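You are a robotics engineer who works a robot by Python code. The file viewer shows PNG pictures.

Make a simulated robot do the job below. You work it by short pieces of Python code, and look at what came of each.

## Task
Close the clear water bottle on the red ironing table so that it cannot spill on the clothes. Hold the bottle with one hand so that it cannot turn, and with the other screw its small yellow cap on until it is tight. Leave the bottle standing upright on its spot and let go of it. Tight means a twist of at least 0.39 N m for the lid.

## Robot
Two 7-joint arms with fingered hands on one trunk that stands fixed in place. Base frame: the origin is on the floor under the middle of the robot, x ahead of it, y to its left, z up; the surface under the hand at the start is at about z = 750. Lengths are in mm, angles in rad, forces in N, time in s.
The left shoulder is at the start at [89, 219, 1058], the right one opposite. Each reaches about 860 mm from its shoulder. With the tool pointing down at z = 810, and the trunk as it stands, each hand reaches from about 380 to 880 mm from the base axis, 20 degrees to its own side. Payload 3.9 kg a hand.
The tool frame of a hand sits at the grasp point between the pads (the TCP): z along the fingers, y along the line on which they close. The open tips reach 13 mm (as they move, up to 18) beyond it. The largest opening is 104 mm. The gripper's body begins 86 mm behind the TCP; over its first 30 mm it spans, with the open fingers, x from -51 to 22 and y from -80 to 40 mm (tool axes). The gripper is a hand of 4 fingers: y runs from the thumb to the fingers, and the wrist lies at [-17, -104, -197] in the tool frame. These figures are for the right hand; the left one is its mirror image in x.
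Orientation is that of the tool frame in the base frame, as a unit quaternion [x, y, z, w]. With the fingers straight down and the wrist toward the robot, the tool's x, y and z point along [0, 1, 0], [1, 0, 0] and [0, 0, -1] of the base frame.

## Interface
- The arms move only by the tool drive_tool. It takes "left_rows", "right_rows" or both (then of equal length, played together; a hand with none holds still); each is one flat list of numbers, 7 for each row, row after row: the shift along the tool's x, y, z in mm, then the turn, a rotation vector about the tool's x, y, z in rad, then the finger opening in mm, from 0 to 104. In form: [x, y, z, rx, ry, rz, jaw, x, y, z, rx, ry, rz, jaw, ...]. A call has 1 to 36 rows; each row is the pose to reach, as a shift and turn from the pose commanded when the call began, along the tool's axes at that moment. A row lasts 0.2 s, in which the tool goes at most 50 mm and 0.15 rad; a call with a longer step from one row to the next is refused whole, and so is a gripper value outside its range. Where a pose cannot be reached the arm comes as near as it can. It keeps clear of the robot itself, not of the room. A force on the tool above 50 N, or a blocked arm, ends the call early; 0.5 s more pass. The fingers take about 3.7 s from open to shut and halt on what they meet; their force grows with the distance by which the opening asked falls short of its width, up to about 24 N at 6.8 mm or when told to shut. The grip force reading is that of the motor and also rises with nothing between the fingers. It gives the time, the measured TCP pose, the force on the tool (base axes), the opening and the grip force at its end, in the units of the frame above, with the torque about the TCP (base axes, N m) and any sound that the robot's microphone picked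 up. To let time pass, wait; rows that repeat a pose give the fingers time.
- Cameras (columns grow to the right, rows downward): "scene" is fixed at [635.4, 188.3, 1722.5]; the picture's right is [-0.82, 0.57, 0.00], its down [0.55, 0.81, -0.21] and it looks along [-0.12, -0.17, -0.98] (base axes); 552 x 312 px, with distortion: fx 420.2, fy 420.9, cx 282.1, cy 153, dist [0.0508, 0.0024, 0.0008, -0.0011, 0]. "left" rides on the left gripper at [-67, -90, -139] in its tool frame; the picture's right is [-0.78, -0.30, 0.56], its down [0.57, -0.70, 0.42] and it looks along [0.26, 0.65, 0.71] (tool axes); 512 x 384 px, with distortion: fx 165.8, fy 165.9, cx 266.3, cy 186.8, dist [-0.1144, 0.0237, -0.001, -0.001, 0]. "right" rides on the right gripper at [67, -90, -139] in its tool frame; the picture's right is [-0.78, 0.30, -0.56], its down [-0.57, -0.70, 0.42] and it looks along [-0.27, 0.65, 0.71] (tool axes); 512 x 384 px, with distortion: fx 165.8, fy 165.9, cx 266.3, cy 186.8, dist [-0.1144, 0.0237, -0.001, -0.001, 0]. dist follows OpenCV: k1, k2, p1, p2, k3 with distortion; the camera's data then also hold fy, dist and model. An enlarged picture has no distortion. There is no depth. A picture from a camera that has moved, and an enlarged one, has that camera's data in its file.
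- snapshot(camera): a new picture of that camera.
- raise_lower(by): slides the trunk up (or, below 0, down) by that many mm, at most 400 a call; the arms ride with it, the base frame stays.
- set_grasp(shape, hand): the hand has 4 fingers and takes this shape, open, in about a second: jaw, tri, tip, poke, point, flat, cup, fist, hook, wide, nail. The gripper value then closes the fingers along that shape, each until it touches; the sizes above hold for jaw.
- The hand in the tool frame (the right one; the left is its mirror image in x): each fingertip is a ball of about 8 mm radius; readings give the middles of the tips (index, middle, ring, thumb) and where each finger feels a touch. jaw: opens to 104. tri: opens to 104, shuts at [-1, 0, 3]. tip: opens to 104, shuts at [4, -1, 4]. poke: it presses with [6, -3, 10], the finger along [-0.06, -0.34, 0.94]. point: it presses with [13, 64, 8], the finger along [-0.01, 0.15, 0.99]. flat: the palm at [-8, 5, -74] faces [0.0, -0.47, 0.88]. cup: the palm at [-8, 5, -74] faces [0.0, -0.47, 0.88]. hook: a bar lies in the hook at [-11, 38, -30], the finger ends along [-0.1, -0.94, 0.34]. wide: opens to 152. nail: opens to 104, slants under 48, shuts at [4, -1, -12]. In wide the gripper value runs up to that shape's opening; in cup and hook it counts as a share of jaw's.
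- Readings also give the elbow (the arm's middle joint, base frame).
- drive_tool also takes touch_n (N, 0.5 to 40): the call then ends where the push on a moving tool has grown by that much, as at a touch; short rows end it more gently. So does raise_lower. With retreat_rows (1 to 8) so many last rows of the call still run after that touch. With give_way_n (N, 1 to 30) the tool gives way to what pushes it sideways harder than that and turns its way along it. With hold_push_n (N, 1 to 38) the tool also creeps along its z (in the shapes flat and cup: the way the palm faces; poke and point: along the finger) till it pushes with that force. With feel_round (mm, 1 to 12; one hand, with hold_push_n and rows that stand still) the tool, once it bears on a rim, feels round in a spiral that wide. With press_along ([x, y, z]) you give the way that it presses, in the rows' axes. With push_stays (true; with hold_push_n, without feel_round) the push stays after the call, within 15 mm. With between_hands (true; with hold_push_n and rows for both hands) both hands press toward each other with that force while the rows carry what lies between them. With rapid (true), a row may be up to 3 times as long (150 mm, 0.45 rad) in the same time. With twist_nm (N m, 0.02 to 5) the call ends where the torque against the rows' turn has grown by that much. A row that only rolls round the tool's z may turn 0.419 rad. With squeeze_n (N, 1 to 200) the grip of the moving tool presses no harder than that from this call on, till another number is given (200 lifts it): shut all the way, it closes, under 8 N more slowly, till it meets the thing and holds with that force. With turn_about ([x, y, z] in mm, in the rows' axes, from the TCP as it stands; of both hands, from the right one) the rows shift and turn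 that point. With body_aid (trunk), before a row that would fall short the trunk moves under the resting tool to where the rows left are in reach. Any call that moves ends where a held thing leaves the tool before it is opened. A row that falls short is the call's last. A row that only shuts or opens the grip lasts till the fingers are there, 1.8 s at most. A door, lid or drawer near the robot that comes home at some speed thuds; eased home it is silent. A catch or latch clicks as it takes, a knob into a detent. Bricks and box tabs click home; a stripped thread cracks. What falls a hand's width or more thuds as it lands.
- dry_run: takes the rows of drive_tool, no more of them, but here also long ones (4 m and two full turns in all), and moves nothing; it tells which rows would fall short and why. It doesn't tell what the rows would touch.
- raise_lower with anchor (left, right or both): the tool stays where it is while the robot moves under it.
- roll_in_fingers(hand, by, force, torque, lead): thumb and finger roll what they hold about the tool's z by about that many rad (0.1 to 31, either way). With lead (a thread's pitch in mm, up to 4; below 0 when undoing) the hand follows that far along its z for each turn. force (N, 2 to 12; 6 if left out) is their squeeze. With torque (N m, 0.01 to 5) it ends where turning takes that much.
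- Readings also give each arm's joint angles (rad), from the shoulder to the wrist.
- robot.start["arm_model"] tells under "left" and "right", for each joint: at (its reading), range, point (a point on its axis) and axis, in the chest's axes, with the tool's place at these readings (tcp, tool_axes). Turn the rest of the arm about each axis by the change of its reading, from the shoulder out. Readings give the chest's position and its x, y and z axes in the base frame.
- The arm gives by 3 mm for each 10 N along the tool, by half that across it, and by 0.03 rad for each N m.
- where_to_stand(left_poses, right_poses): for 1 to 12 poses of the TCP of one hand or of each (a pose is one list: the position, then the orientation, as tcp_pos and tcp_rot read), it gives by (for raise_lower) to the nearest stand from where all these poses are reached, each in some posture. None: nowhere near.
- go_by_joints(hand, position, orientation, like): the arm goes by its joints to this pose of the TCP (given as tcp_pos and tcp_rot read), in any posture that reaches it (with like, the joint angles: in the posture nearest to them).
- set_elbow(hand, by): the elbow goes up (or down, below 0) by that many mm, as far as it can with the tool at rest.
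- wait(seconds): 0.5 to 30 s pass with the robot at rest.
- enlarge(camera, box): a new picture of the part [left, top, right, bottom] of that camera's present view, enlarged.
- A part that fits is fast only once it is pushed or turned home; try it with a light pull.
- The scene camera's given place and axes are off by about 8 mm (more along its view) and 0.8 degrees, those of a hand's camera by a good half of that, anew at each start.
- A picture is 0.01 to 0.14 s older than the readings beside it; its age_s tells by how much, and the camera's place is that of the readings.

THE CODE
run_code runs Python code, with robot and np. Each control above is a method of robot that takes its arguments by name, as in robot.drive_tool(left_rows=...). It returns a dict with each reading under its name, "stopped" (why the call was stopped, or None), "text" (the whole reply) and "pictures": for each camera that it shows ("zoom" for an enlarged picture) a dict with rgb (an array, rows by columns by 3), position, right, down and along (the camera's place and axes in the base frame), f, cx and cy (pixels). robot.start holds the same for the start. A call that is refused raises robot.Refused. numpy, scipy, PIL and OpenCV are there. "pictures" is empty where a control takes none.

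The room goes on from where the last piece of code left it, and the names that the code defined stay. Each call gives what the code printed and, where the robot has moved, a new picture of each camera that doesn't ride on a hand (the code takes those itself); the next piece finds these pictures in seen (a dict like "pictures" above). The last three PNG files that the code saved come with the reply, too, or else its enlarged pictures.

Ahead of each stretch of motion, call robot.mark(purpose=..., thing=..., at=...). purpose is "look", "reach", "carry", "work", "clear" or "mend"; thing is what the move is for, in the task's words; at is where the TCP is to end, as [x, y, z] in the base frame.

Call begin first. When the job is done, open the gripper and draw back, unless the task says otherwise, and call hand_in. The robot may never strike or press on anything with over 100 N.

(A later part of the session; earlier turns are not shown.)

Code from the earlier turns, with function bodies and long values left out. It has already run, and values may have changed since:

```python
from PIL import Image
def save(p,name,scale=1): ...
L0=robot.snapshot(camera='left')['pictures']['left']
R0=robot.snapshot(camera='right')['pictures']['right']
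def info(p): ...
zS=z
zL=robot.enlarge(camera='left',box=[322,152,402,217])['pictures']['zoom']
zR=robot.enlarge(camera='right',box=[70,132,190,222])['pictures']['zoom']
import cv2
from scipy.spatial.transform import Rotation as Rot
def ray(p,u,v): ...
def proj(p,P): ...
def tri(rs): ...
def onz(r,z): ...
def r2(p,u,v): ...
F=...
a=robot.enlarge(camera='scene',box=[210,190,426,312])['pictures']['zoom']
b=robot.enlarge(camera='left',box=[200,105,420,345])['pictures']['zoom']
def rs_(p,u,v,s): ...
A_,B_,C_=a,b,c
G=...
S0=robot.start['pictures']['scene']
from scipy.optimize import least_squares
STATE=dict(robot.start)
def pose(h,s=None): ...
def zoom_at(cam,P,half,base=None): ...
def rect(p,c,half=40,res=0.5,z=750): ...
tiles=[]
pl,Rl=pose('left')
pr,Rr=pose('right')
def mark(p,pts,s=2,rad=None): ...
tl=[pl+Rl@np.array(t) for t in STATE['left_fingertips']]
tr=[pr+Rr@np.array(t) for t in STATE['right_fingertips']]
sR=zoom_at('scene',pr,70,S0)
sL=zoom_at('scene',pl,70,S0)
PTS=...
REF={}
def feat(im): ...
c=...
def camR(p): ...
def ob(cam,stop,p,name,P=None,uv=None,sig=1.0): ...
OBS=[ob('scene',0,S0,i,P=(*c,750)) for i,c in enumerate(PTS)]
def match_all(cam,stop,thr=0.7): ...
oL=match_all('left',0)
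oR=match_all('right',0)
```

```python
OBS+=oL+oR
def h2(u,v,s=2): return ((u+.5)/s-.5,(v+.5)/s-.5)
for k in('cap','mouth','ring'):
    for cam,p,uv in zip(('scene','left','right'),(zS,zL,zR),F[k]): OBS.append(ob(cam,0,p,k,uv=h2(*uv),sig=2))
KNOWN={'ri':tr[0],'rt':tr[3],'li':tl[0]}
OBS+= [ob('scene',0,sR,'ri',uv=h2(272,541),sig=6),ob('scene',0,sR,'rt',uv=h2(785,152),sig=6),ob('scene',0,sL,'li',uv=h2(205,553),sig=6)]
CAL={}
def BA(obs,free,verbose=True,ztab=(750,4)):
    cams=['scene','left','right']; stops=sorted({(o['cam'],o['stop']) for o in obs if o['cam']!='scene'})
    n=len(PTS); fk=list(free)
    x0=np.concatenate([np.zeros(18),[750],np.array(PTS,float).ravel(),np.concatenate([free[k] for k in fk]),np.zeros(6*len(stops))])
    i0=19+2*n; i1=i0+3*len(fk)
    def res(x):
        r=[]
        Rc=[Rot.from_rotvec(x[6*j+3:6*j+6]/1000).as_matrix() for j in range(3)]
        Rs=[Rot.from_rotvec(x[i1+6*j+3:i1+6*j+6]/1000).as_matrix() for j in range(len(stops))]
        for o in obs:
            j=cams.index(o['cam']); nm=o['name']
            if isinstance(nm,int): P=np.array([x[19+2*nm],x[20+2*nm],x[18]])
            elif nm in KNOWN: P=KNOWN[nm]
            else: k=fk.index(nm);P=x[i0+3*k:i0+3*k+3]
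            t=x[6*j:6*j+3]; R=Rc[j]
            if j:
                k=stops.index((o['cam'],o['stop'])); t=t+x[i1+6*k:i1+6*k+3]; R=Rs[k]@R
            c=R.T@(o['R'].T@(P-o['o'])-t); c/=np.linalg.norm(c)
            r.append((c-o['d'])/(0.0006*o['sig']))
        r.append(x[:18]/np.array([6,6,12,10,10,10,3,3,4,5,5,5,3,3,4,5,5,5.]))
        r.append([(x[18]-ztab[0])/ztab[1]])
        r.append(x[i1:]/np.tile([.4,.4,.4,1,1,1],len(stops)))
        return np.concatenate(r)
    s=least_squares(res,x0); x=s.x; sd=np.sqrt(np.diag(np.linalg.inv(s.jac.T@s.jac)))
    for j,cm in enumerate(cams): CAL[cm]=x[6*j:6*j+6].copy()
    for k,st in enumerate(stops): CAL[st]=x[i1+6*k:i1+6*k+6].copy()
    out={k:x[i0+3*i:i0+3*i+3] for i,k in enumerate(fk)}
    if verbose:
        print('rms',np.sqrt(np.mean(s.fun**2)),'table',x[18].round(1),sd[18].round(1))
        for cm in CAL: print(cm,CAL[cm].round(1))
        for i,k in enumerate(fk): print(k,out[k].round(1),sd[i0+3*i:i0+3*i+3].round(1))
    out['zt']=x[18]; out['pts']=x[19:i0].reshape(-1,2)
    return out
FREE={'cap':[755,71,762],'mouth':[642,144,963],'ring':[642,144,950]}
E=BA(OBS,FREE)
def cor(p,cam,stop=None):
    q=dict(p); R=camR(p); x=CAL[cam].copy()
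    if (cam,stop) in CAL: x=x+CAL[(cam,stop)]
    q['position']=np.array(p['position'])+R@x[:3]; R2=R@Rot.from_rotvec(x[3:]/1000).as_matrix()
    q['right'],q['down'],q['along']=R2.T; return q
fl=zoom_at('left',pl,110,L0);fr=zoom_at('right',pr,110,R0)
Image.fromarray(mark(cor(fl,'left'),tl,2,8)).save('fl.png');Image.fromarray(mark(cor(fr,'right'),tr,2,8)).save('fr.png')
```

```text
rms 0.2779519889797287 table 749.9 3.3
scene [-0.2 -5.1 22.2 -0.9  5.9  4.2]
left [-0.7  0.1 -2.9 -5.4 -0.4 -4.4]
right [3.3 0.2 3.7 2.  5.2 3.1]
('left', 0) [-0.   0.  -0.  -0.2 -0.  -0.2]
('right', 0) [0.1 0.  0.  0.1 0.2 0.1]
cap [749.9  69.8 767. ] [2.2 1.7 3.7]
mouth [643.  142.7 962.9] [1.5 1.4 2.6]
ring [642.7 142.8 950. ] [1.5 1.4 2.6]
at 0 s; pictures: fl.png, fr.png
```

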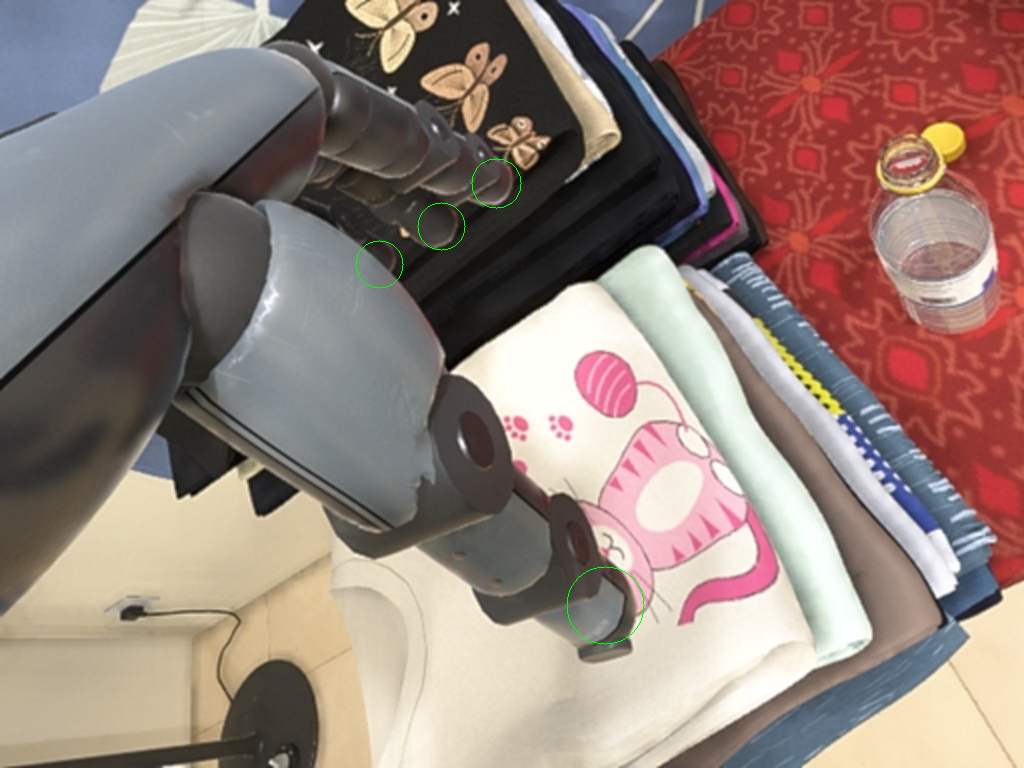

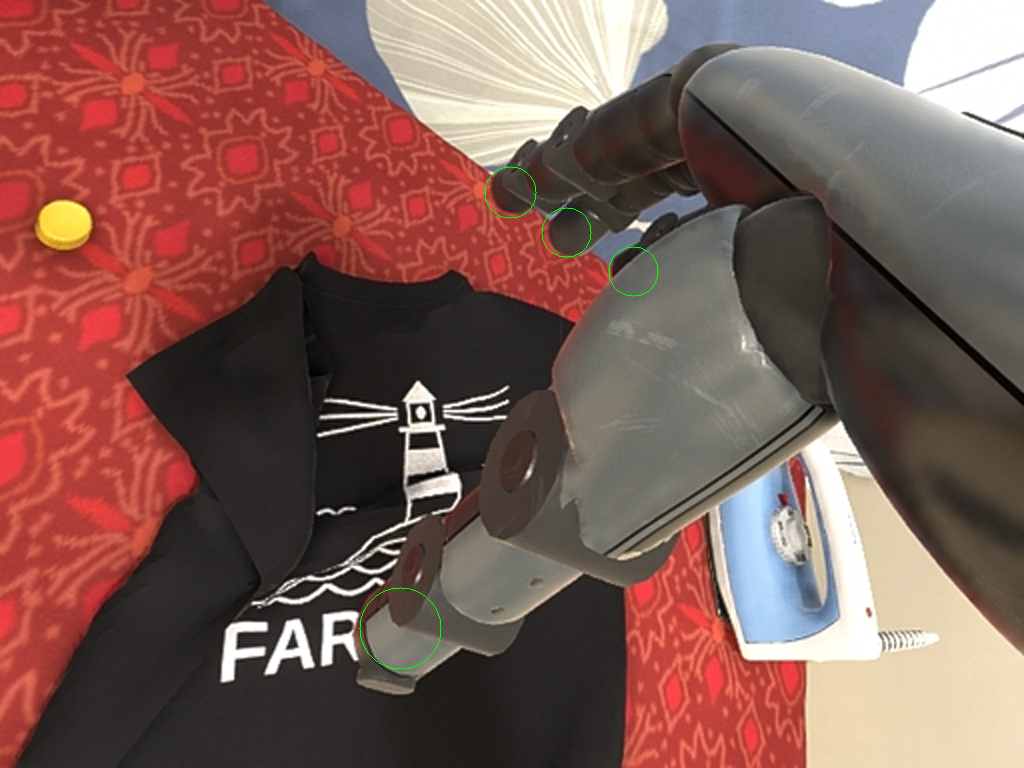

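```python
def circ(c,r,n=None,N=120):
    t=np.linspace(0,2*np.pi,N)
    n=np.array([0,0,1.]) if n is None else np.array(n)/np.linalg.norm(n)
    e1=np.cross([0,1,0],n);e1/=np.linalg.norm(e1);e2=np.cross(n,e1)
    return np.array(c)+r*(np.outer(np.cos(t),e1)+np.outer(np.sin(t),e2))
def overlay(p,curves,s=2,dots=True):
    im=cv2.resize(p['rgb'],None,fx=s,fy=s,interpolation=cv2.INTER_CUBIC)
    cols=[(0,255,0),(0,255,255),(255,0,255),(0,0,255),(255,255,255)]
    for i,cv in enumerate(curves):
        uv=(proj(p,cv)+.5)*s-.5
        for u,v in uv[::2]:
            if abs(u)<1e4 and abs(v)<1e4: cv2.circle(im,(int(round(u)),int(round(v))),1,cols[i%5],-1)
    return im
cx,cy,cz=E['cap'];bx,by,bz=E['mouth']
cur=[circ((cx,cy,765),15.5,N=60),circ((cx,cy,750),15.5,N=60),circ((bx,by,bz),13),circ((bx,by,950),16.5),circ((bx,by,905),32.5),circ((bx,by,880),32.5),circ((bx,by,840),32.5),circ((bx,by,760),32.5)]
Image.fromarray(overlay(cor(zR,'right',0),cur)).save('a.png')
Image.fromarray(overlay(cor(zL,'left',0),cur)).save('b.png')
Image.fromarray(overlay(cor(zS,'scene'),cur)).save('c.png')
```

```text
at 0 s; pictures: a.png, b.png, c.png
```

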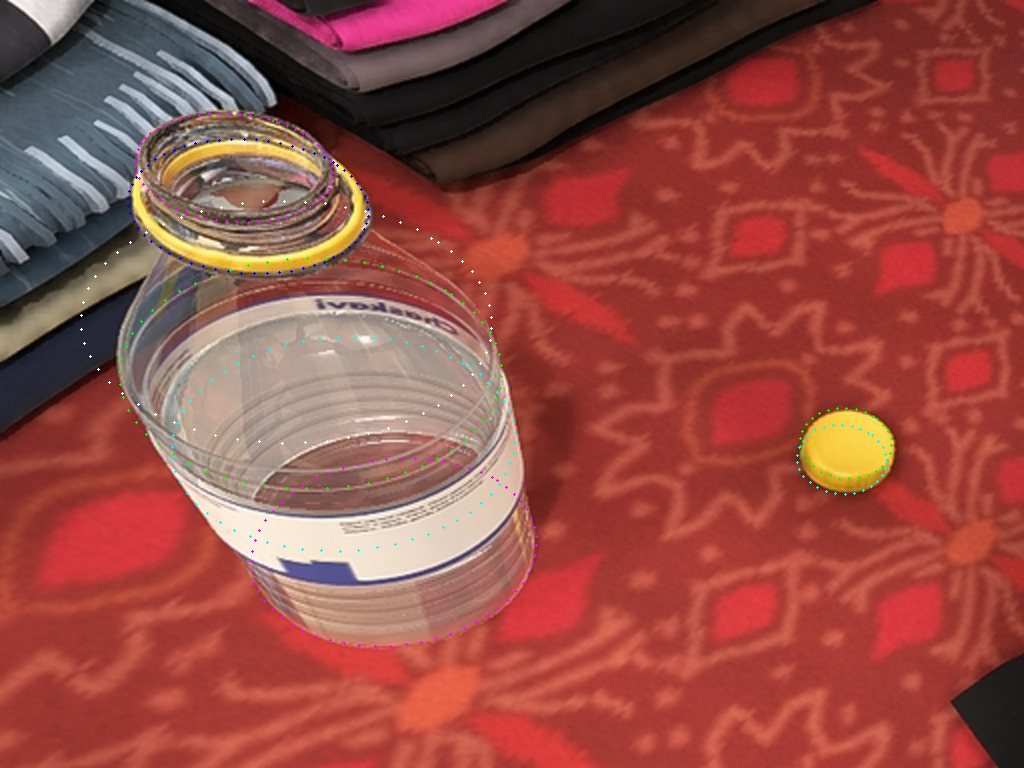

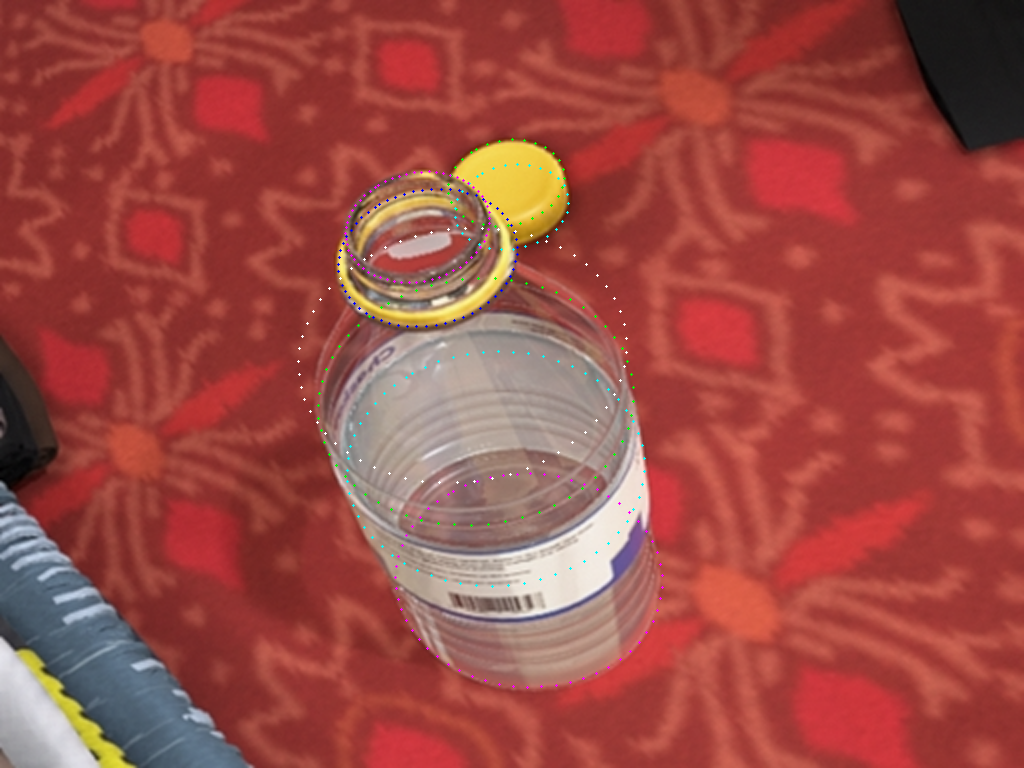

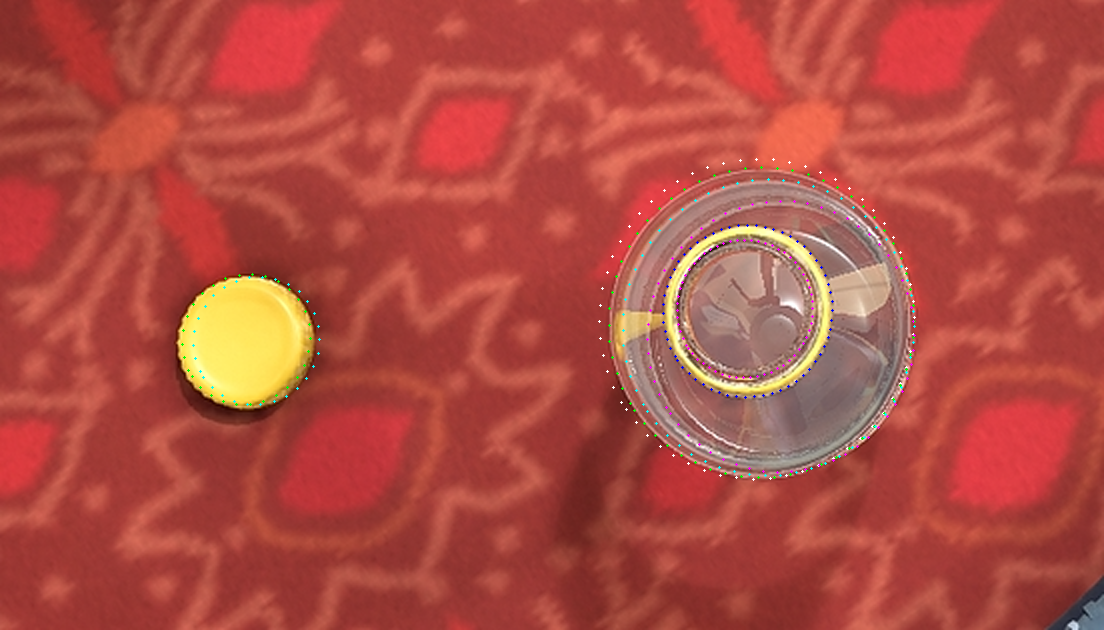

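```python
from scipy.spatial.transform import Slerp
from scipy.interpolate import CubicSpline
def Rdown(deg):
    a=np.radians(deg); y=np.array([np.cos(a),np.sin(a),0]); z=np.array([0,0,-1.]); return np.stack([np.cross(y,z),y,z],1)
def Rside(deg):
    a=np.radians(deg); z=np.array([np.cos(a),np.sin(a),0]); x=np.array([0,0,-1.]); return np.stack([x,np.cross(z,x),z],1)
CMD={'left':(pl.copy(),Rdown(0)),'right':(pr.copy(),Rdown(0))}
def torows(h,poses,start=None):
    p0,R0_=start or CMD[h]; out=[]
    for p,R,j in poses: out+=list(R0_.T@(np.array(p)-p0))+list(Rot.from_matrix(R0_.T@R).as_rotvec())+[j]
    return [float(v) for v in out]
def P7(p,R): return [float(v) for v in list(p)+list(Rot.from_matrix(R).as_quat())]
for yaw in(0,10,20,30,40,50,60,70):
    print(yaw,robot.where_to_stand(right_poses=[P7((750,70,763),Rdown(yaw))])['text'])
for yaw in range(-60,130,15):
    print('top',yaw,robot.where_to_stand(right_poses=[P7((643,143,968),Rdown(yaw))])['text'])
for ph in(0,-15,-30):
    print('L',ph,robot.where_to_stand(left_poses=[P7((643,143,853),Rside(ph))])['text'])
```

```text
0 by: None
10 by: None
20 by: None
30 by: None
40 by: None
50 by: None
60 by: None
70 by: None
top -60 by: None
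top -45 by: None
top -30 by: 100.0
top -15 by: 100.0
top 0 by: 100.0
top 15 by: 100.0
top 30 by: 100.0
top 45 by: 100.0
top 60 by: 100.0
top 75 by: 100.0
top 90 by: None
top 105 by: None
top 120 by: None
L 0 by: 0.0
L -15 by: 0.0
L -30 by: 0.0
at 0 s; pictures: scene
```

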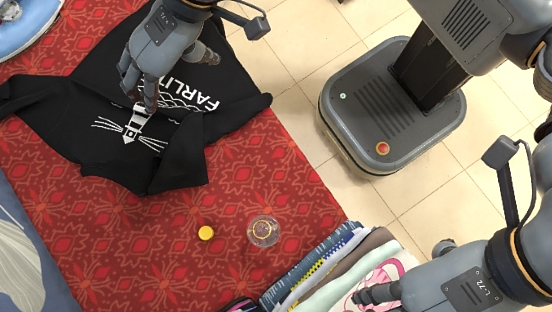

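```python
AM=robot.start['arm_model']; CH=np.array(robot.start['chest position'])
def fk(h,q,ch=CH):
    m=AM[h]; R=np.eye(3); t=np.zeros(3); pts=[];axs=[]
    for i in range(7):
        a=np.array(m['axis'][i]);a/=np.linalg.norm(a); p=np.array(m['point'][i])
        pts.append(R@p+t+ch); axs.append(R@a)
        Ri=Rot.from_rotvec(a*(q[i]-m['at'][i])).as_matrix()
        t=t+R@(p-Ri@p); R=R@Ri
    return R@np.array(m['tcp'])+t+ch,R@np.array(m['tool_axes']).T,np.array(pts),np.array(axs)
def ik(h,p,R,q0,ch=CH,w=1.0):
    lo,hi=np.array(AM[h]['range']).T
    def r(q):
        pp,RR,_,_=fk(h,q,ch); return np.concatenate([pp-p,300*Rot.from_matrix(RR@R.T).as_rotvec(),w*(q-q0)])
    s=least_squares(r,np.clip(q0,lo+1e-3,hi-1e-3),bounds=(lo,hi)); return s.x,np.linalg.norm(s.fun[:6])
for yaw in (10,20,30,40):
    q,e=ik('right',np.array((750,70,763.)),Rdown(yaw),np.array(AM['right']['at'])); print(yaw,q.round(2),round(e,1))
    print(robot.dry_run(right_rows=torows('right',[((700,30,900),Rdown(yaw),60),((750,70,800),Rdown(yaw),60),((750,70,763),Rdown(yaw),60)]))['text'])
for yaw in range(-90,100,15):
    print('Lcap',yaw,robot.where_to_stand(left_poses=[P7((750,70,763),Rdown(yaw))])['text'])
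for yaw in range(-180,180,20):
    print('Ltop',yaw,robot.where_to_stand(left_poses=[P7((643,143,968),Rdown(yaw))])['text'])
def RsideR(deg):
    a=np.radians(deg); z=np.array([np.cos(a),np.sin(a),0]); x=np.array([0,0,1.]); return np.stack([x,np.cross(z,x),z],1)
for ph in(0,20,40,60,80,100):
    print('R',ph,robot.where_to_stand(right_poses=[P7((643,143,853),RsideR(ph))])['text'])
```

```text
10 [ 1.43  0.13 -1.09  0.39 -2.09  0.88 -2.71] 0.0
every row is in reach
right fingertips at the last pose, as now bent (base frame): [[804.0, 92.0, 759.0], [809.0, 70.0, 758.0], [813.0, 46.0, 762.0], [689.0, 60.0, 761.0]]
20 [ 1.4   0.15 -1.03  0.37 -1.98  0.83 -2.99] 0.0
every row is in reach
right fingertips at the last pose, as now bent (base frame): [[800.0, 102.0, 759.0], [809.0, 81.0, 758.0], [816.0, 58.0, 762.0], [692.0, 50.0, 761.0]]
30 [ 1.47  0.31 -1.47  0.61 -1.57  0.7  -3.  ] 23.5
right hand would fall short: row 2, 3 (row 2: joint 7 at its end (1 is at the shoulder); short by 65.0 mm and 0.0 rad; another posture of the arm reaches the last pose; with body_aid the robot looks for a place from which the rows are in reach)
right fingertips at the last pose, as now bent (base frame): [[794.0, 110.0, 759.0], [806.0, 91.0, 758.0], [817.0, 70.0, 762.0], [696.0, 40.0, 761.0]]
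40 [ 1.48  0.4  -1.54  0.79 -1.57  0.64 -3.  ] 54.2
right hand would fall short: row 1, 2, 3 (row 1: joint 7 at its end (1 is at the shoulder); short by 42.0 mm and 0.122 rad; another posture of the arm reaches the last pose; with body_aid the robot looks for a place from which the rows are in reach)
right fingertips at the last pose, as now bent (base frame): [[786.0, 117.0, 759.0], [801.0, 100.0, 758.0], [816.0, 81.0, 762.0], [702.0, 32.0, 761.0]]
Lcap -90 by: None
Lcap -75 by: None
Lcap -60 by: None
Lcap -45 by: -100.0
Lcap -30 by: -100.0
Lcap -15 by: -100.0
Lcap 0 by: -100.0
Lcap 15 by: -100.0
Lcap 30 by: -100.0
Lcap 45 by: None
Lcap 60 by: None
Lcap 75 by: None
Lcap 90 by: None
Ltop -180 by: None
Ltop -160 by: None
Ltop -140 by: None
Ltop -120 by: None
Ltop -100 by: 100.0
Ltop -80 by: 100.0
Ltop -60 by: 100.0
Ltop -40 by: 0.0
Ltop -20 by: 0.0
Ltop 0 by: 0.0
Ltop 20 by: 0.0
Ltop 40 by: 0.0
Ltop 60 by: 100.0
Ltop 80 by: 100.0
Ltop 100 by: 100.0
Ltop 120 by: None
Ltop 140 by: None
Ltop 160 by: None
R 0 by: -200.0
R 20 by: -200.0
R 40 by: 0.0
R 60 by: 0.0
R 80 by: 0.0
R 100 by: -200.0
at 0 s; pictures: scene
```

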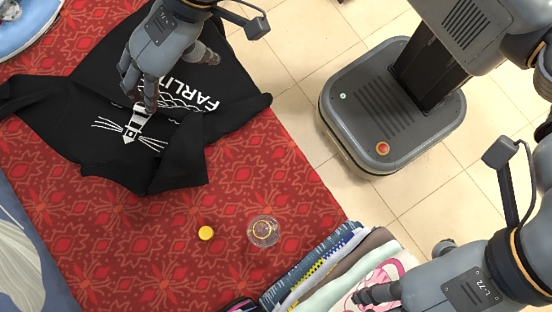

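```python
from scipy.spatial.transform import RotationSpline
from scipy.interpolate import PchipInterpolator
def path(wps,n,ease=True):
    P=np.array([w[0] for w in wps],float); Rs=Rot.from_matrix(np.array([w[1] for w in wps])); J=np.array([w[2] for w in wps],float)
    d=np.hypot(np.linalg.norm(np.diff(P,axis=0),axis=1),200*(Rs[:-1].inv()*Rs[1:]).magnitude())
    s=np.concatenate([[0],np.cumsum(d)]);s/=s[-1]
    t=np.arange(1,n+1)/n
    if ease: t=0.25*t+0.75*(3*t**2-2*t**3)
    t=np.clip(t,0,1)
    ps=PchipInterpolator(s,P)(t) if len(wps)>2 else P[0]+np.outer(t,P[1]-P[0])
    rs=(RotationSpline(s,Rs)(t) if len(wps)>2 else Slerp(s,Rs)(t)).as_matrix()
    return [(ps[i],rs[i],float(np.interp(t[i],s,J))) for i in range(n)]
def steps(h,ps):
    P=np.array([CMD[h][0]]+[p[0] for p in ps]);R=Rot.from_matrix(np.array([CMD[h][1]]+[p[1] for p in ps]))
    return np.linalg.norm(np.diff(P,axis=0),axis=1).max().round(1),(R[:-1].inv()*R[1:]).magnitude().max().round(3)
LW=[(CMD['left'][0],Rdown(0),104),((665,120,1085),Rdown(22),80),((735,68,960),Rdown(41),58),((748,68,860),Rdown(46),50)]
LP=path(LW,20)
RW=[(CMD['right'][0],Rdown(0),104),((540,-90,870),RsideR(52),104)]
RP=path(RW,20)
print(steps('left',LP),steps('right',RP))
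print(robot.dry_run(left_rows=torows('left',LP),right_rows=torows('right',RP))['text'])
ext=[((750,70,767),Rdown(46),50),((745,68,860),Rdown(46),50),((700,80,1000),Rdown(55),50),((643,143,1000),Rdown(70),50)]+[((643,143,972),Rdown(a),50) for a in (70,85,100,60,20,-20,-50,-70,-85,-100)]
B=np.array([643,143,853.]); u=lambda a:np.array([np.cos(np.radians(a)),np.sin(np.radians(a)),0])
extR=[RP[-1],RP[-1],(B-90*u(58),RsideR(58),104)]+[(B,RsideR(58),104)]*11
print(robot.dry_run(left_rows=torows('left',LP+ext),right_rows=torows('right',RP+extR))['text'])
for h,PP in(('left',LP+ext),('right',RP+extR[:4])):
    q=np.array(AM[h]['at'])
    for p,R,j in PP:
        q,e=ik(h,np.array(p,float),R,q); _,_,pts,_=fk(h,q); print(h,np.round(p),q.round(2),round(e,1),pts[3].round(),pts[5].round())
```

```text
(np.float64(34.2), np.float64(0.078)) (np.float64(17.2), np.float64(0.115))
every row is in reach
left fingertips at the last pose, as now bent (base frame): [[797.0, 102.0, 857.0], [781.0, 119.0, 856.0], [764.0, 136.0, 860.0], [706.0, 25.0, 859.0]]
right fingertips at the last pose, as now bent (base frame): [[587.0, -124.0, 881.0], [588.0, -123.0, 858.0], [585.0, -126.0, 834.0], [492.0, -52.0, 869.0]]
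right hand would fall short: row 24, 25, 26, 27, 28, 29, 30, 31, 32, 33, 34 (row 24: the arm would meet the robot's body; short by 67.0 mm and 0.0 rad; another posture of the arm reaches the last pose; with body_aid the robot looks for a place from which the rows are in reach)
left fingertips at the last pose, as now bent (base frame): [[620.0, 87.0, 969.0], [643.0, 82.0, 968.0], [667.0, 78.0, 972.0], [653.0, 202.0, 971.0]]
right fingertips at the last pose, as now bent (base frame): [[693.0, 115.0, 864.0], [694.0, 115.0, 841.0], [691.0, 112.0, 817.0], [591.0, 176.0, 852.0]]
left [ 536.  286. 1184.] [ 1.26  1.19 -0.24  1.84  1.31 -2.01  0.72] 0.0 [ 277.  438. 1094.] [ 431.  301. 1380.]
left [ 544.  273. 1181.] [ 1.29  1.16 -0.28  1.83  1.28 -2.    0.76] 0.0 [ 285.  431. 1095.] [ 439.  286. 1377.]
left [ 556.  256. 1176.] [ 1.32  1.12 -0.34  1.82  1.24 -2.    0.8 ] 0.0 [ 295.  421. 1096.] [ 450.  267. 1372.]
left [ 569.  237. 1169.] [ 1.35  1.07 -0.4   1.8   1.2  -1.99  0.85] 0.0 [ 306.  409. 1096.] [ 463.  244. 1365.]
left [ 584.  216. 1159.] [ 1.38  1.01 -0.46  1.77  1.14 -1.98  0.91] 0.0 [ 317.  395. 1096.] [ 478.  219. 1356.]
left [ 600.  194. 1148.] [ 1.4   0.95 -0.53  1.74  1.09 -1.97  0.96] 0.0 [ 329.  379. 1095.] [ 494.  193. 1344.]
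left [ 617.  172. 1134.] [ 1.43  0.89 -0.6   1.69  1.04 -1.95  1.02] 0.0 [ 340.  363. 1094.] [ 511.  166. 1330.]
left [ 634.  152. 1118.] [ 1.45  0.83 -0.66  1.63  0.98 -1.94  1.08] 0.0 [ 349.  345. 1092.] [ 529.  140. 1314.]
left [ 651.  133. 1100.] [ 1.47  0.76 -0.72  1.57  0.93 -1.92  1.14] 0.0 [ 358.  327. 1089.] [ 547.  115. 1297.]
left [ 668.  117. 1081.] [ 1.48  0.7  -0.78  1.49  0.88 -1.9   1.21] 0.0 [ 365.  308. 1086.] [ 566.   92. 1278.]
left [ 686.  101. 1059.] [ 1.5   0.63 -0.84  1.39  0.84 -1.88  1.28] 0.0 [ 371.  287. 1082.] [ 586.   69. 1255.]
left [ 703.   87. 1033.] [ 1.51  0.55 -0.9   1.28  0.8  -1.85  1.34] 0.0 [ 376.  264. 1077.] [ 606.   46. 1230.]
left [ 719.   76. 1006.] [ 1.51  0.48 -0.95  1.17  0.77 -1.81  1.4 ] 0.0 [ 379.  243. 1071.] [ 624.   28. 1202.]
left [730.  69. 979.] [ 1.51  0.42 -0.98  1.07  0.75 -1.78  1.45] 0.0 [ 380.  227. 1064.] [ 638.   16. 1175.]
left [737.  68. 953.] [ 1.49  0.38 -1.01  1.02  0.73 -1.75  1.5 ] 0.0 [ 380.  218. 1054.] [ 647.   11. 1149.]
left [741.  68. 928.] [ 1.47  0.36 -1.03  0.98  0.72 -1.72  1.53] 0.0 [ 380.  213. 1044.] [ 654.    9. 1124.]
left [745.  68. 905.] [ 1.44  0.33 -1.05  0.95  0.71 -1.69  1.55] 0.0 [ 379.  209. 1035.] [ 658.    7. 1101.]
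left [747.  68. 885.] [ 1.42  0.32 -1.07  0.92  0.7  -1.66  1.57] 0.0 [ 378.  206. 1027.] [ 661.    6. 1082.]
left [748.  68. 870.] [ 1.41  0.3  -1.08  0.91  0.69 -1.64  1.59] 0.0 [ 377.  204. 1021.] [ 663.    5. 1066.]
left [748.  68. 860.] [ 1.4   0.29 -1.09  0.89  0.68 -1.63  1.6 ] 0.0 [ 376.  202. 1017.] [ 663.    5. 1057.]
left [750  70 767] [ 1.29  0.22 -1.17  0.78  0.64 -1.47  1.66] 0.0 [367. 190. 979.] [665.   7. 964.]
left [745  68 860] [ 1.39  0.3  -1.09  0.92  0.68 -1.64  1.61] 0.0 [ 376.  206. 1015.] [ 660.    5. 1057.]
left [ 700   80 1000] [ 1.53  0.4  -0.94  1.09  0.74 -2.    1.68] 0.0 [ 380.  220. 1070.] [ 626.    4. 1197.]
left [ 643  143 1000] [ 1.73  0.79 -1.35  1.49  1.31 -2.01  2.15] 0.0 [ 354.  307. 1145.] [ 591.   51. 1197.]
left [643 143 972] [ 1.69  0.79 -1.37  1.52  1.3  -1.98  2.19] 0.0 [ 356.  311. 1133.] [ 591.   51. 1169.]
left [643 143 972] [ 1.79  0.71 -1.51  1.36  1.49 -2.01  2.39] 0.0 [ 359.  281. 1154.] [ 617.   40. 1169.]
left [643 143 972] [ 1.91  0.6  -1.69  1.17  1.72 -2.01  2.55] 0.0 [ 359.  244. 1174.] [ 645.   37. 1169.]
left [643 143 972] [ 1.93  0.87 -1.69  1.62  1.47 -1.7   2.1 ] 0.0 [ 333.  315. 1192.] [ 576.   61. 1169.]
left [643 143 972] [ 1.88  1.12 -1.67  1.87  1.3  -1.3   1.54] 0.0 [ 298.  380. 1187.] [ 539.  123. 1169.]
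left [643 143 972] [ 1.77  1.26 -1.56  1.86  1.5  -0.94  0.72] 0.0 [ 275.  415. 1169.] [ 551.  195. 1169.]
left [643 143 972] [ 1.62  1.22 -1.34  1.67  1.9  -0.98 -0.09] 0.0 [ 287.  415. 1144.] [ 589.  234. 1169.]
left [643 143 972] [ 1.56  1.12 -1.21  1.47  2.1  -1.17 -0.56] 0.0 [ 308.  399. 1128.] [ 623.  247. 1169.]
left [643 143 972] [ 1.55  1.01 -1.15  1.28  2.18 -1.36 -0.86] 0.0 [ 327.  377. 1119.] [ 651.  249. 1169.]
left [643 143 972] [ 1.56  0.88 -1.11  1.08  2.21 -1.57 -1.13] 0.0 [ 345.  346. 1115.] [ 678.  243. 1169.]
right [ 617.  -99. 1105.] [ 1.66  1.01 -0.92  1.39 -1.83  1.59 -2.41] 0.0 [ 322. -366. 1154.] [ 510. -120. 1300.]
right [ 614.  -98. 1098.] [ 1.63  1.03 -0.9   1.44 -1.82  1.55 -2.36] 0.0 [ 318. -375. 1147.] [ 505. -126. 1290.]
right [ 611.  -98. 1089.] [ 1.58  1.07 -0.88  1.5  -1.82  1.51 -2.3 ] 0.0 [ 313. -387. 1139.] [ 497. -134. 1278.]
right [ 608.  -98. 1078.] [ 1.52  1.12 -0.86  1.57 -1.81  1.44 -2.22] 0.0 [ 305. -401. 1129.] [ 489. -144. 1261.]
right [ 604.  -97. 1066.] [ 1.45  1.17 -0.84  1.66 -1.81  1.37 -2.13] 0.0 [ 294. -415. 1119.] [ 478. -154. 1242.]
right [ 599.  -97. 1052.] [ 1.38  1.22 -0.81  1.74 -1.82  1.28 -2.04] 0.0 [ 282. -430. 1108.] [ 467. -164. 1219.]
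right [ 595.  -96. 1037.] [ 1.29  1.28 -0.79  1.83 -1.84  1.18 -1.93] 0.0 [ 267. -445. 1098.] [ 455. -174. 1193.]
right [ 590.  -96. 1022.] [ 1.2   1.34 -0.77  1.92 -1.88  1.06 -1.8 ] 0.0 [ 250. -458. 1089.] [ 442. -184. 1164.]
right [ 584.  -95. 1006.] [ 1.11  1.39 -0.75  2.   -1.95  0.95 -1.66] 0.0 [ 234. -469. 1082.] [ 429. -191. 1133.]
right [579. -94. 989.] [ 1.02  1.43 -0.72  2.08 -2.06  0.84 -1.48] 0.0 [ 219. -477. 1075.] [ 415. -198. 1101.]
right [574. -94. 973.] [ 0.91  1.45 -0.69  2.15 -2.21  0.77 -1.28] 0.0 [ 207. -484. 1064.] [ 403. -202. 1068.]
right [568. -93. 957.] [ 0.78  1.44 -0.63  2.22 -2.4   0.72 -1.08] 0.0 [ 197. -488. 1048.] [ 390. -204. 1034.]
right [563. -93. 941.] [ 0.64  1.4  -0.57  2.27 -2.61  0.71 -0.89] 0.0 [ 189. -490. 1024.] [ 379. -204. 1002.]
right [558. -92. 927.] [ 0.5   1.33 -0.51  2.31 -2.81  0.71 -0.75] 0.0 [ 179. -490.  994.] [ 369. -202.  971.]
right [554. -92. 913.] [ 0.18  1.03 -0.26  2.3  -2.86  0.68 -0.99] 0.0 [ 141. -463.  896.] [ 360. -199.  942.]
right [550. -91. 901.] [ 0.    0.73 -0.16  2.28 -2.86  0.61 -1.26] 0.0 [  99. -412.  825.] [ 353. -195.  916.]
right [546. -91. 890.] [-0.1   0.56 -0.14  2.25 -2.86  0.52 -1.39] 0.0 [  70. -373.  796.] [ 347. -191.  894.]
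right [544. -90. 881.] [-0.16  0.46 -0.14  2.23 -2.86  0.43 -1.45] 0.0 [  50. -348.  783.] [ 342. -187.  876.]
right [541. -90. 874.] [-0.19  0.41 -0.14  2.21 -2.86  0.37 -1.48] 0.0 [  38. -333.  777.] [ 339. -183.  862.]
right [540. -90. 870.] [-0.22  0.37 -0.15  2.19 -2.86  0.33 -1.5 ] 0.0 [  31. -324.  774.] [ 337. -181.  853.]
right [540. -90. 870.] [-0.22  0.37 -0.15  2.19 -2.86  0.33 -1.5 ] 0.0 [  31. -324.  774.] [ 337. -181.  853.]
right [540. -90. 870.] [-0.22  0.37 -0.15  2.19 -2.86  0.33 -1.5 ] 0.0 [  31. -324.  774.] [ 337. -181.  853.]
right [595.  67. 853.] [ 0.01 -0.08 -0.29  1.8  -2.86  0.28 -1.91] 0.0 [  99. -191.  757.] [403. -45. 836.]
right [643. 143. 853.] [ 0.18 -0.34 -0.2   1.48 -2.86  0.17 -2.14] 0.0 [ 143. -118.  782.] [450.  32. 836.]
at 0 s; pictures: scene
```

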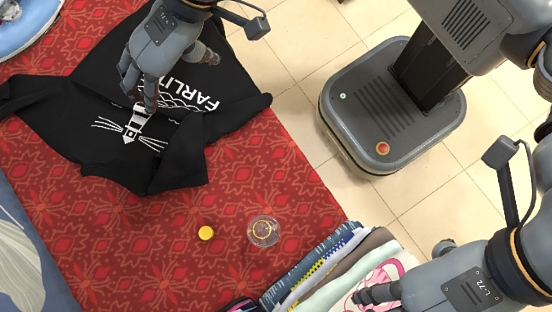

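```python
for wp,a0,a1 in [((540,-90,870),52,40),((560,-100,870),40,45),((590,-110,870),70,70),((590,-110,870),75,80),((600,-110,870),80,85),((600,-110,870),85,75),((600,-110,870),90,90),((600,-110,870),80,65)]:
    RP_=path([(CMD['right'][0],Rdown(0),104),(wp,RsideR(a0),104)],20)
    ex=path([RP_[-1],(B-90*u(a1),RsideR(a1),104),(B,RsideR(a1),104)],10)
    print(wp,a0,a1,robot.dry_run(right_rows=torows('right',RP_+ex))['text'].split('\n')[0])
    q=np.array(AM['right']['at'])
    for i,(p,R,j) in enumerate(RP_+ex):
        q,e=ik('right',np.array(p,float),R,q); _,_,pts,_=fk('right',q)
        if i in(19,29): print('   ',np.round(p),q.round(2),round(e,1),pts[3].round(),pts[5].round())
a=robot.enlarge(camera='scene',box=[330,100,552,312])['pictures']['zoom']; save(a,'a.png',2)
```

```text
(540, -90, 870) 52 40 right hand would fall short: row 24, 25, 26, 27, 28, 29, 30 (row 24: the arm would meet the robot's body; short by 38.0 mm and 0.052 rad; another posture of the arm reaches the last pose; with body_aid the robot looks for a place from which the rows are in reach)
    [540. -90. 870.] [-0.22  0.37 -0.15  2.19 -2.86  0.33 -1.5 ] 0.0 [  31. -324.  774.] [ 337. -181.  853.]
    [643. 143. 853.] [ 0.22 -0.4  -0.39  1.2  -1.97 -0.5  -3.  ] 16.1 [146. -96. 793.] [428.  97. 819.]
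(560, -100, 870) 40 45 right hand would fall short: row 21, 22, 23, 24, 25, 26, 27, 28, 29, 30 (row 21: the arm would meet the robot's body; short by 6.0 mm and 0.0 rad; another posture of the arm reaches the last pose; with body_aid the robot looks for a place from which the rows are in reach)
    [ 560. -100.  870.] [-0.31 -0.13 -0.1   2.14 -2.84  0.31 -2.  ] 0.0 [  10. -180.  762.] [ 342. -146.  853.]
    [643. 143. 853.] [ 0.18 -0.4  -0.35  1.25 -2.01 -0.35 -3.  ] 14.0 [139. -98. 791.] [433.  77. 821.]
(590, -110, 870) 70 70 every row is in reach
    [ 590. -110.  870.] [ 0.34  1.14 -0.66  1.81 -1.98 -0.19 -1.62] 0.0 [ 166. -472.  927.] [ 425. -259.  853.]
    [643. 143. 853.] [ 0.39  0.04 -0.39  1.41 -2.51  0.18 -2.  ] 0.0 [ 206. -212.  785.] [478.  -6. 836.]
(590, -110, 870) 75 80 every row is in reach
    [ 590. -110.  870.] [ 0.06  0.58 -0.26  1.74 -1.15  0.35 -2.99] 0.0 [ 115. -373.  799.] [ 438. -273.  853.]
    [643. 143. 853.] [ 0.47  0.12 -0.56  1.27 -1.36  0.13 -3.  ] 0.0 [ 228. -228.  797.] [506. -32. 836.]
(600, -110, 870) 80 85 right hand would fall short: row 29, 30 (row 29: joint 7 at its end (1 is at the shoulder); short by 12.0 mm and 0.0 rad; another posture of the arm reaches the last pose; with body_aid the robot looks for a place from which the rows are in reach)
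    [ 600. -110.  870.] [ 0.12  0.51 -0.2   1.64 -1.16  0.52 -3.  ] 0.0 [ 133. -358.  795.] [ 463. -285.  853.]
    [643. 143. 853.] [ 0.43 -0.03 -0.33  1.23 -1.57  0.39 -3.  ] 2.8 [ 217. -194.  792.] [521. -44. 839.]
(600, -110, 870) 85 75 every row is in reach
    [ 600. -110.  870.] [ 0.15  0.44 -0.12  1.56 -1.22  0.69 -3.  ] 0.0 [ 145. -340.  789.] [ 479. -297.  853.]
    [643. 143. 853.] [ 0.41  0.04 -0.44  1.31 -1.83  0.15 -2.66] 0.0 [ 211. -211.  788.] [491. -20. 836.]
(600, -110, 870) 90 90 right hand would fall short: row 24, 25, 26, 27, 28, 29, 30 (row 24: joint 7 at its end (1 is at the shoulder); short by 19.0 mm and 0.0 rad; another posture of the arm reaches the last pose; with body_aid the robot looks for a place from which the rows are in reach)
    [ 600. -110.  870.] [ 0.2   0.34 -0.01  1.48 -1.31  0.89 -3.  ] 0.0 [ 160. -316.  783.] [ 495. -307.  853.]
    [643. 143. 853.] [ 0.47 -0.03 -0.29  1.19 -1.57  0.51 -3.  ] 8.3 [ 226. -193.  797.] [535. -54. 844.]
(600, -110, 870) 80 65 every row is in reach
    [ 600. -110.  870.] [ 0.12  0.51 -0.2   1.64 -1.16  0.52 -3.  ] 0.0 [ 133. -358.  795.] [ 463. -285.  853.]
    [643. 143. 853.] [ 0.25 -0.23 -0.24  1.4  -2.38  0.18 -2.48] 0.0 [ 163. -144.  779.] [465.   9. 836.]
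at 0 s; pictures: scene, a.png
```

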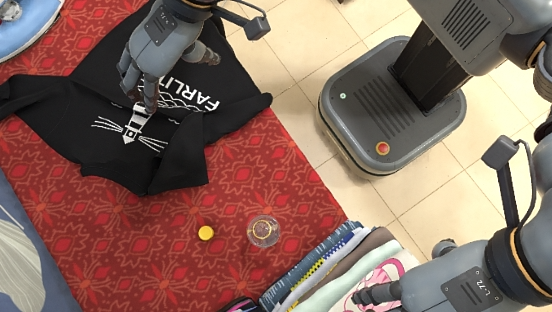

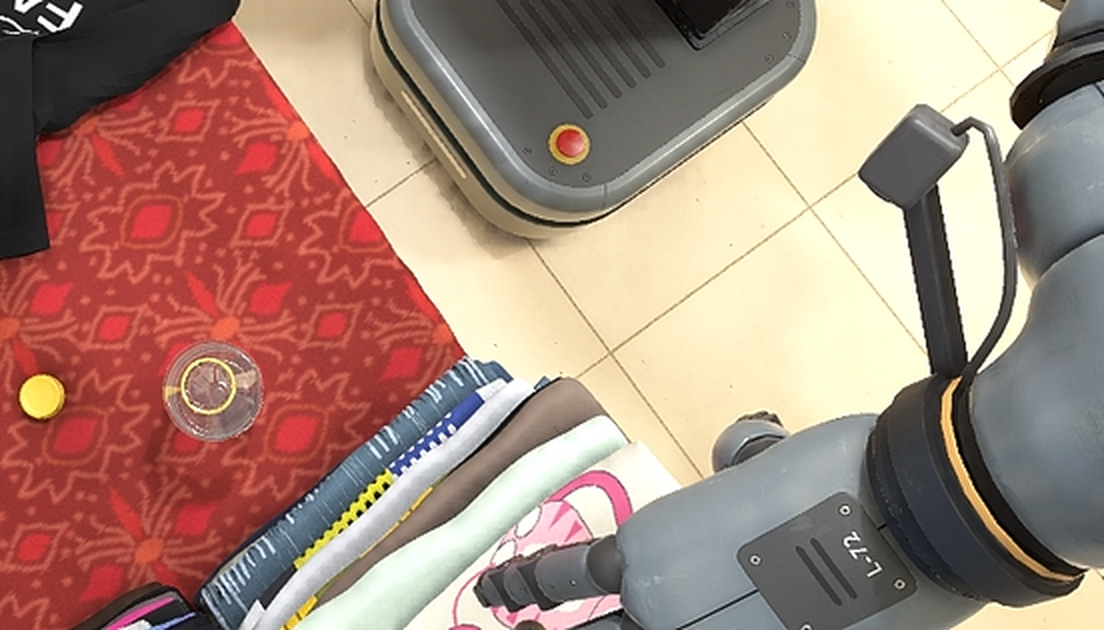

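```python
def show(r,keys=('tcp_pos','tcp_rot','contact_force','torque','opening','grip_force','fingertips','joint angles','elbow')):
    print(r['text'])
def go(left=None,right=None,quiet=False,**kw):
    global STATE
    a={}
    if left: a['left_rows']=torows('left',left)
    if right: a['right_rows']=torows('right',right)
    r=robot.drive_tool(**a,**kw); STATE=r
    for h,ps in(('left',left),('right',right)):
        if ps: CMD[h]=(np.array(ps[-1][0],float),ps[-1][1]) if not(r['stopped'] or 'hold_push_n' in kw) else pose(h,r)
    if not quiet: print('STOPPED:',r['stopped']); print(r['text'])
    return r
AH=72
RP=path([(CMD['right'][0],Rdown(0),104),(B-250*u(AH)+[0,0,15],RsideR(AH),104)],20)
ex=path([RP[-1],(B,RsideR(AH),104)],6)
t=robot.dry_run(right_rows=torows('right',RP+ex))['text'];print(t,steps('right',RP))
t2=robot.dry_run(left_rows=torows('left',LP),right_rows=torows('right',RP))['text'];print(t2)
if t.startswith('every') and t2.startswith('every'):
    robot.mark(purpose='reach',thing='small yellow cap',at=[750,70,767])
    r=robot.set_grasp(shape='tri',hand='left'); print(r['left_fingertips'])
    r=go(LP,RP)
```

```text
every row is in reach
right fingertips at the last pose, as now bent (base frame): [[698.0, 128.0, 864.0], [700.0, 129.0, 841.0], [698.0, 125.0, 817.0], [585.0, 163.0, 852.0]] (np.float64(16.9), np.float64(0.109))
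every row is in reach
left fingertips at the last pose, as now bent (base frame): [[797.0, 102.0, 857.0], [781.0, 119.0, 856.0], [764.0, 136.0, 860.0], [706.0, 25.0, 859.0]]
right fingertips at the last pose, as now bent (base frame): [[621.0, -110.0, 879.0], [622.0, -109.0, 856.0], [620.0, -113.0, 832.0], [507.0, -75.0, 867.0]]
[[-12.2, 59.1, 2.8], [11.2, 59.7, 3.8], [29.9, -8.5, -48.8], [0.0, -59.8, 1.5]]
STOPPED: None
time: 5.4
left_tcp_pos: [748.7, 69.3, 860.1]
left_tcp_rot: [0.376, 0.927, -0.001, 0.002]
left_contact_force: [0.0, 0.5, 0.3]
left_torque: [0.0, -0.01, -0.03]
left_opening: 50.7
left_grip_force: 0.1
left_shape: tri
left_fingertips: [[-10.8, 33.0, 4.3], [10.1, 33.1, 4.3], [29.1, -6.8, -53.4], [0.4, -34.1, 3.1]]
left_joint angles: [1.461, 0.361, -1.257, 0.948, 0.853, -1.585, 1.669]
left_elbow: [378.2, 212.4, 1038.4]
right_tcp_pos: [563.9, -94.1, 867.6]
right_tcp_rot: [0.572, 0.415, 0.572, -0.417]
right_contact_force: [-0.2, 1.7, 0.4]
right_torque: [0.01, -0.07, -0.01]
right_opening: 103.6
right_grip_force: 0.0
right_shape: jaw
right_fingertips: [[12.1, 58.0, 3.4], [-10.9, 60.1, 4.4], [-35.2, 60.1, 0.6], [-0.8, -59.7, 1.1]]
right_joint angles: [0.237, 1.103, -0.572, 1.887, -2.107, -0.134, -1.559]
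right_elbow: [149.0, -472.7, 911.7]
left joints allow a turn about the tool's z of: [1.92, -0.175]
right joints allow a turn about the tool's z of: [6.283, -2.443]
trunk travel left (down, up): [-497.0, 443.0]
chest position: [-0.8, 0.5, 1044.0]
chest axes: [[1.0, 0.0, -0.0002], [0.0, 1.0, 0.0], [0.0002, 0.0, 1.0]]
at 5 s; pictures: scene
```

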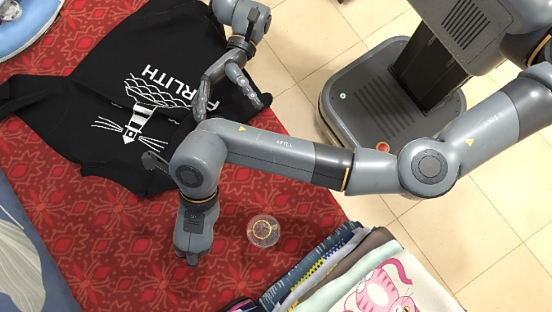

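```python
ST={1:dict(STATE)}
L1=robot.snapshot(camera='left')['pictures']['left']; save(L1,'l.png',2)
R1=robot.snapshot(camera='right')['pictures']['right']; save(R1,'r.png',2)
oL1=match_all('left',1);oR1=match_all('right',1)
for o in oL1+oR1: print(o['cam'],o['dbg'])
cL1=zoom_at('left',(750,70,758),43,L1); Image.fromarray(overlay(cor(cL1,'left'),cur[:2])).save('a.png')
```

```text
left ((520, 170), -6.0, 1.9, 0.95)
left ((575, 90), -8.3, 3.6, 0.93)
left ((625, 40), -10.3, 4.1, 0.97)
left ((680, 20), -11.8, 4.0, 0.94)
left ((690, 80), -11.6, 2.2, 0.94)
left ((760, 10), -14.4, 3.3, 0.95)
left ((770, 130), -12.5, -0.2, 0.81)
left ((820, 0), -16.1, 2.9, 0.91)
left ((820, 70), -15.1, 1.1, 0.96)
left ((830, 150), -14.3, -1.3, 0.78)
left ((890, -60), -18.9, 4.0, 0.94)
left ((890, 10), -17.7, 1.7, 0.83)
left ((890, 90), -16.7, -0.4, 0.94)
left ((960, -100), -21.6, 4.1, 0.95)
left ((960, 0), -19.6, 1.3, 0.96)
left ((950, 70), -18.3, -0.4, 0.96)
left ((1020, -40), -21.9, 1.7, 0.95)
right ((520, -40), -9.1, 2.8, 0.97)
right ((520, 30), -9.2, 1.0, 0.96)
right ((520, 100), -9.4, -0.6, 0.96)
right ((520, 170), -9.8, -2.2, 0.96)
right ((570, -50), -10.0, 3.4, 0.78)
right ((570, 20), -10.2, 1.6, 0.97)
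right ((575, 90), -10.4, 0.4, 0.96)
right ((570, 170), -10.6, -1.7, 0.93)
right ((770, 130), -14.1, 0.2, 0.72)
right ((770, 190), -13.7, -1.1, 0.96)
right ((820, 0), -13.7, 3.5, 0.81)
right ((820, 70), -13.9, 2.2, 0.74)
right ((830, 150), -14.8, 0.1, 0.93)
right ((890, 90), -14.9, 1.9, 0.95)
right ((950, 70), -15.4, 3.1, 0.85)
right ((1020, -150), -14.1, 7.0, 0.89)
right ((1000, -250), -14.1, 8.5, 0.98)
at 5 s; pictures: l.png, r.png, a.png
```

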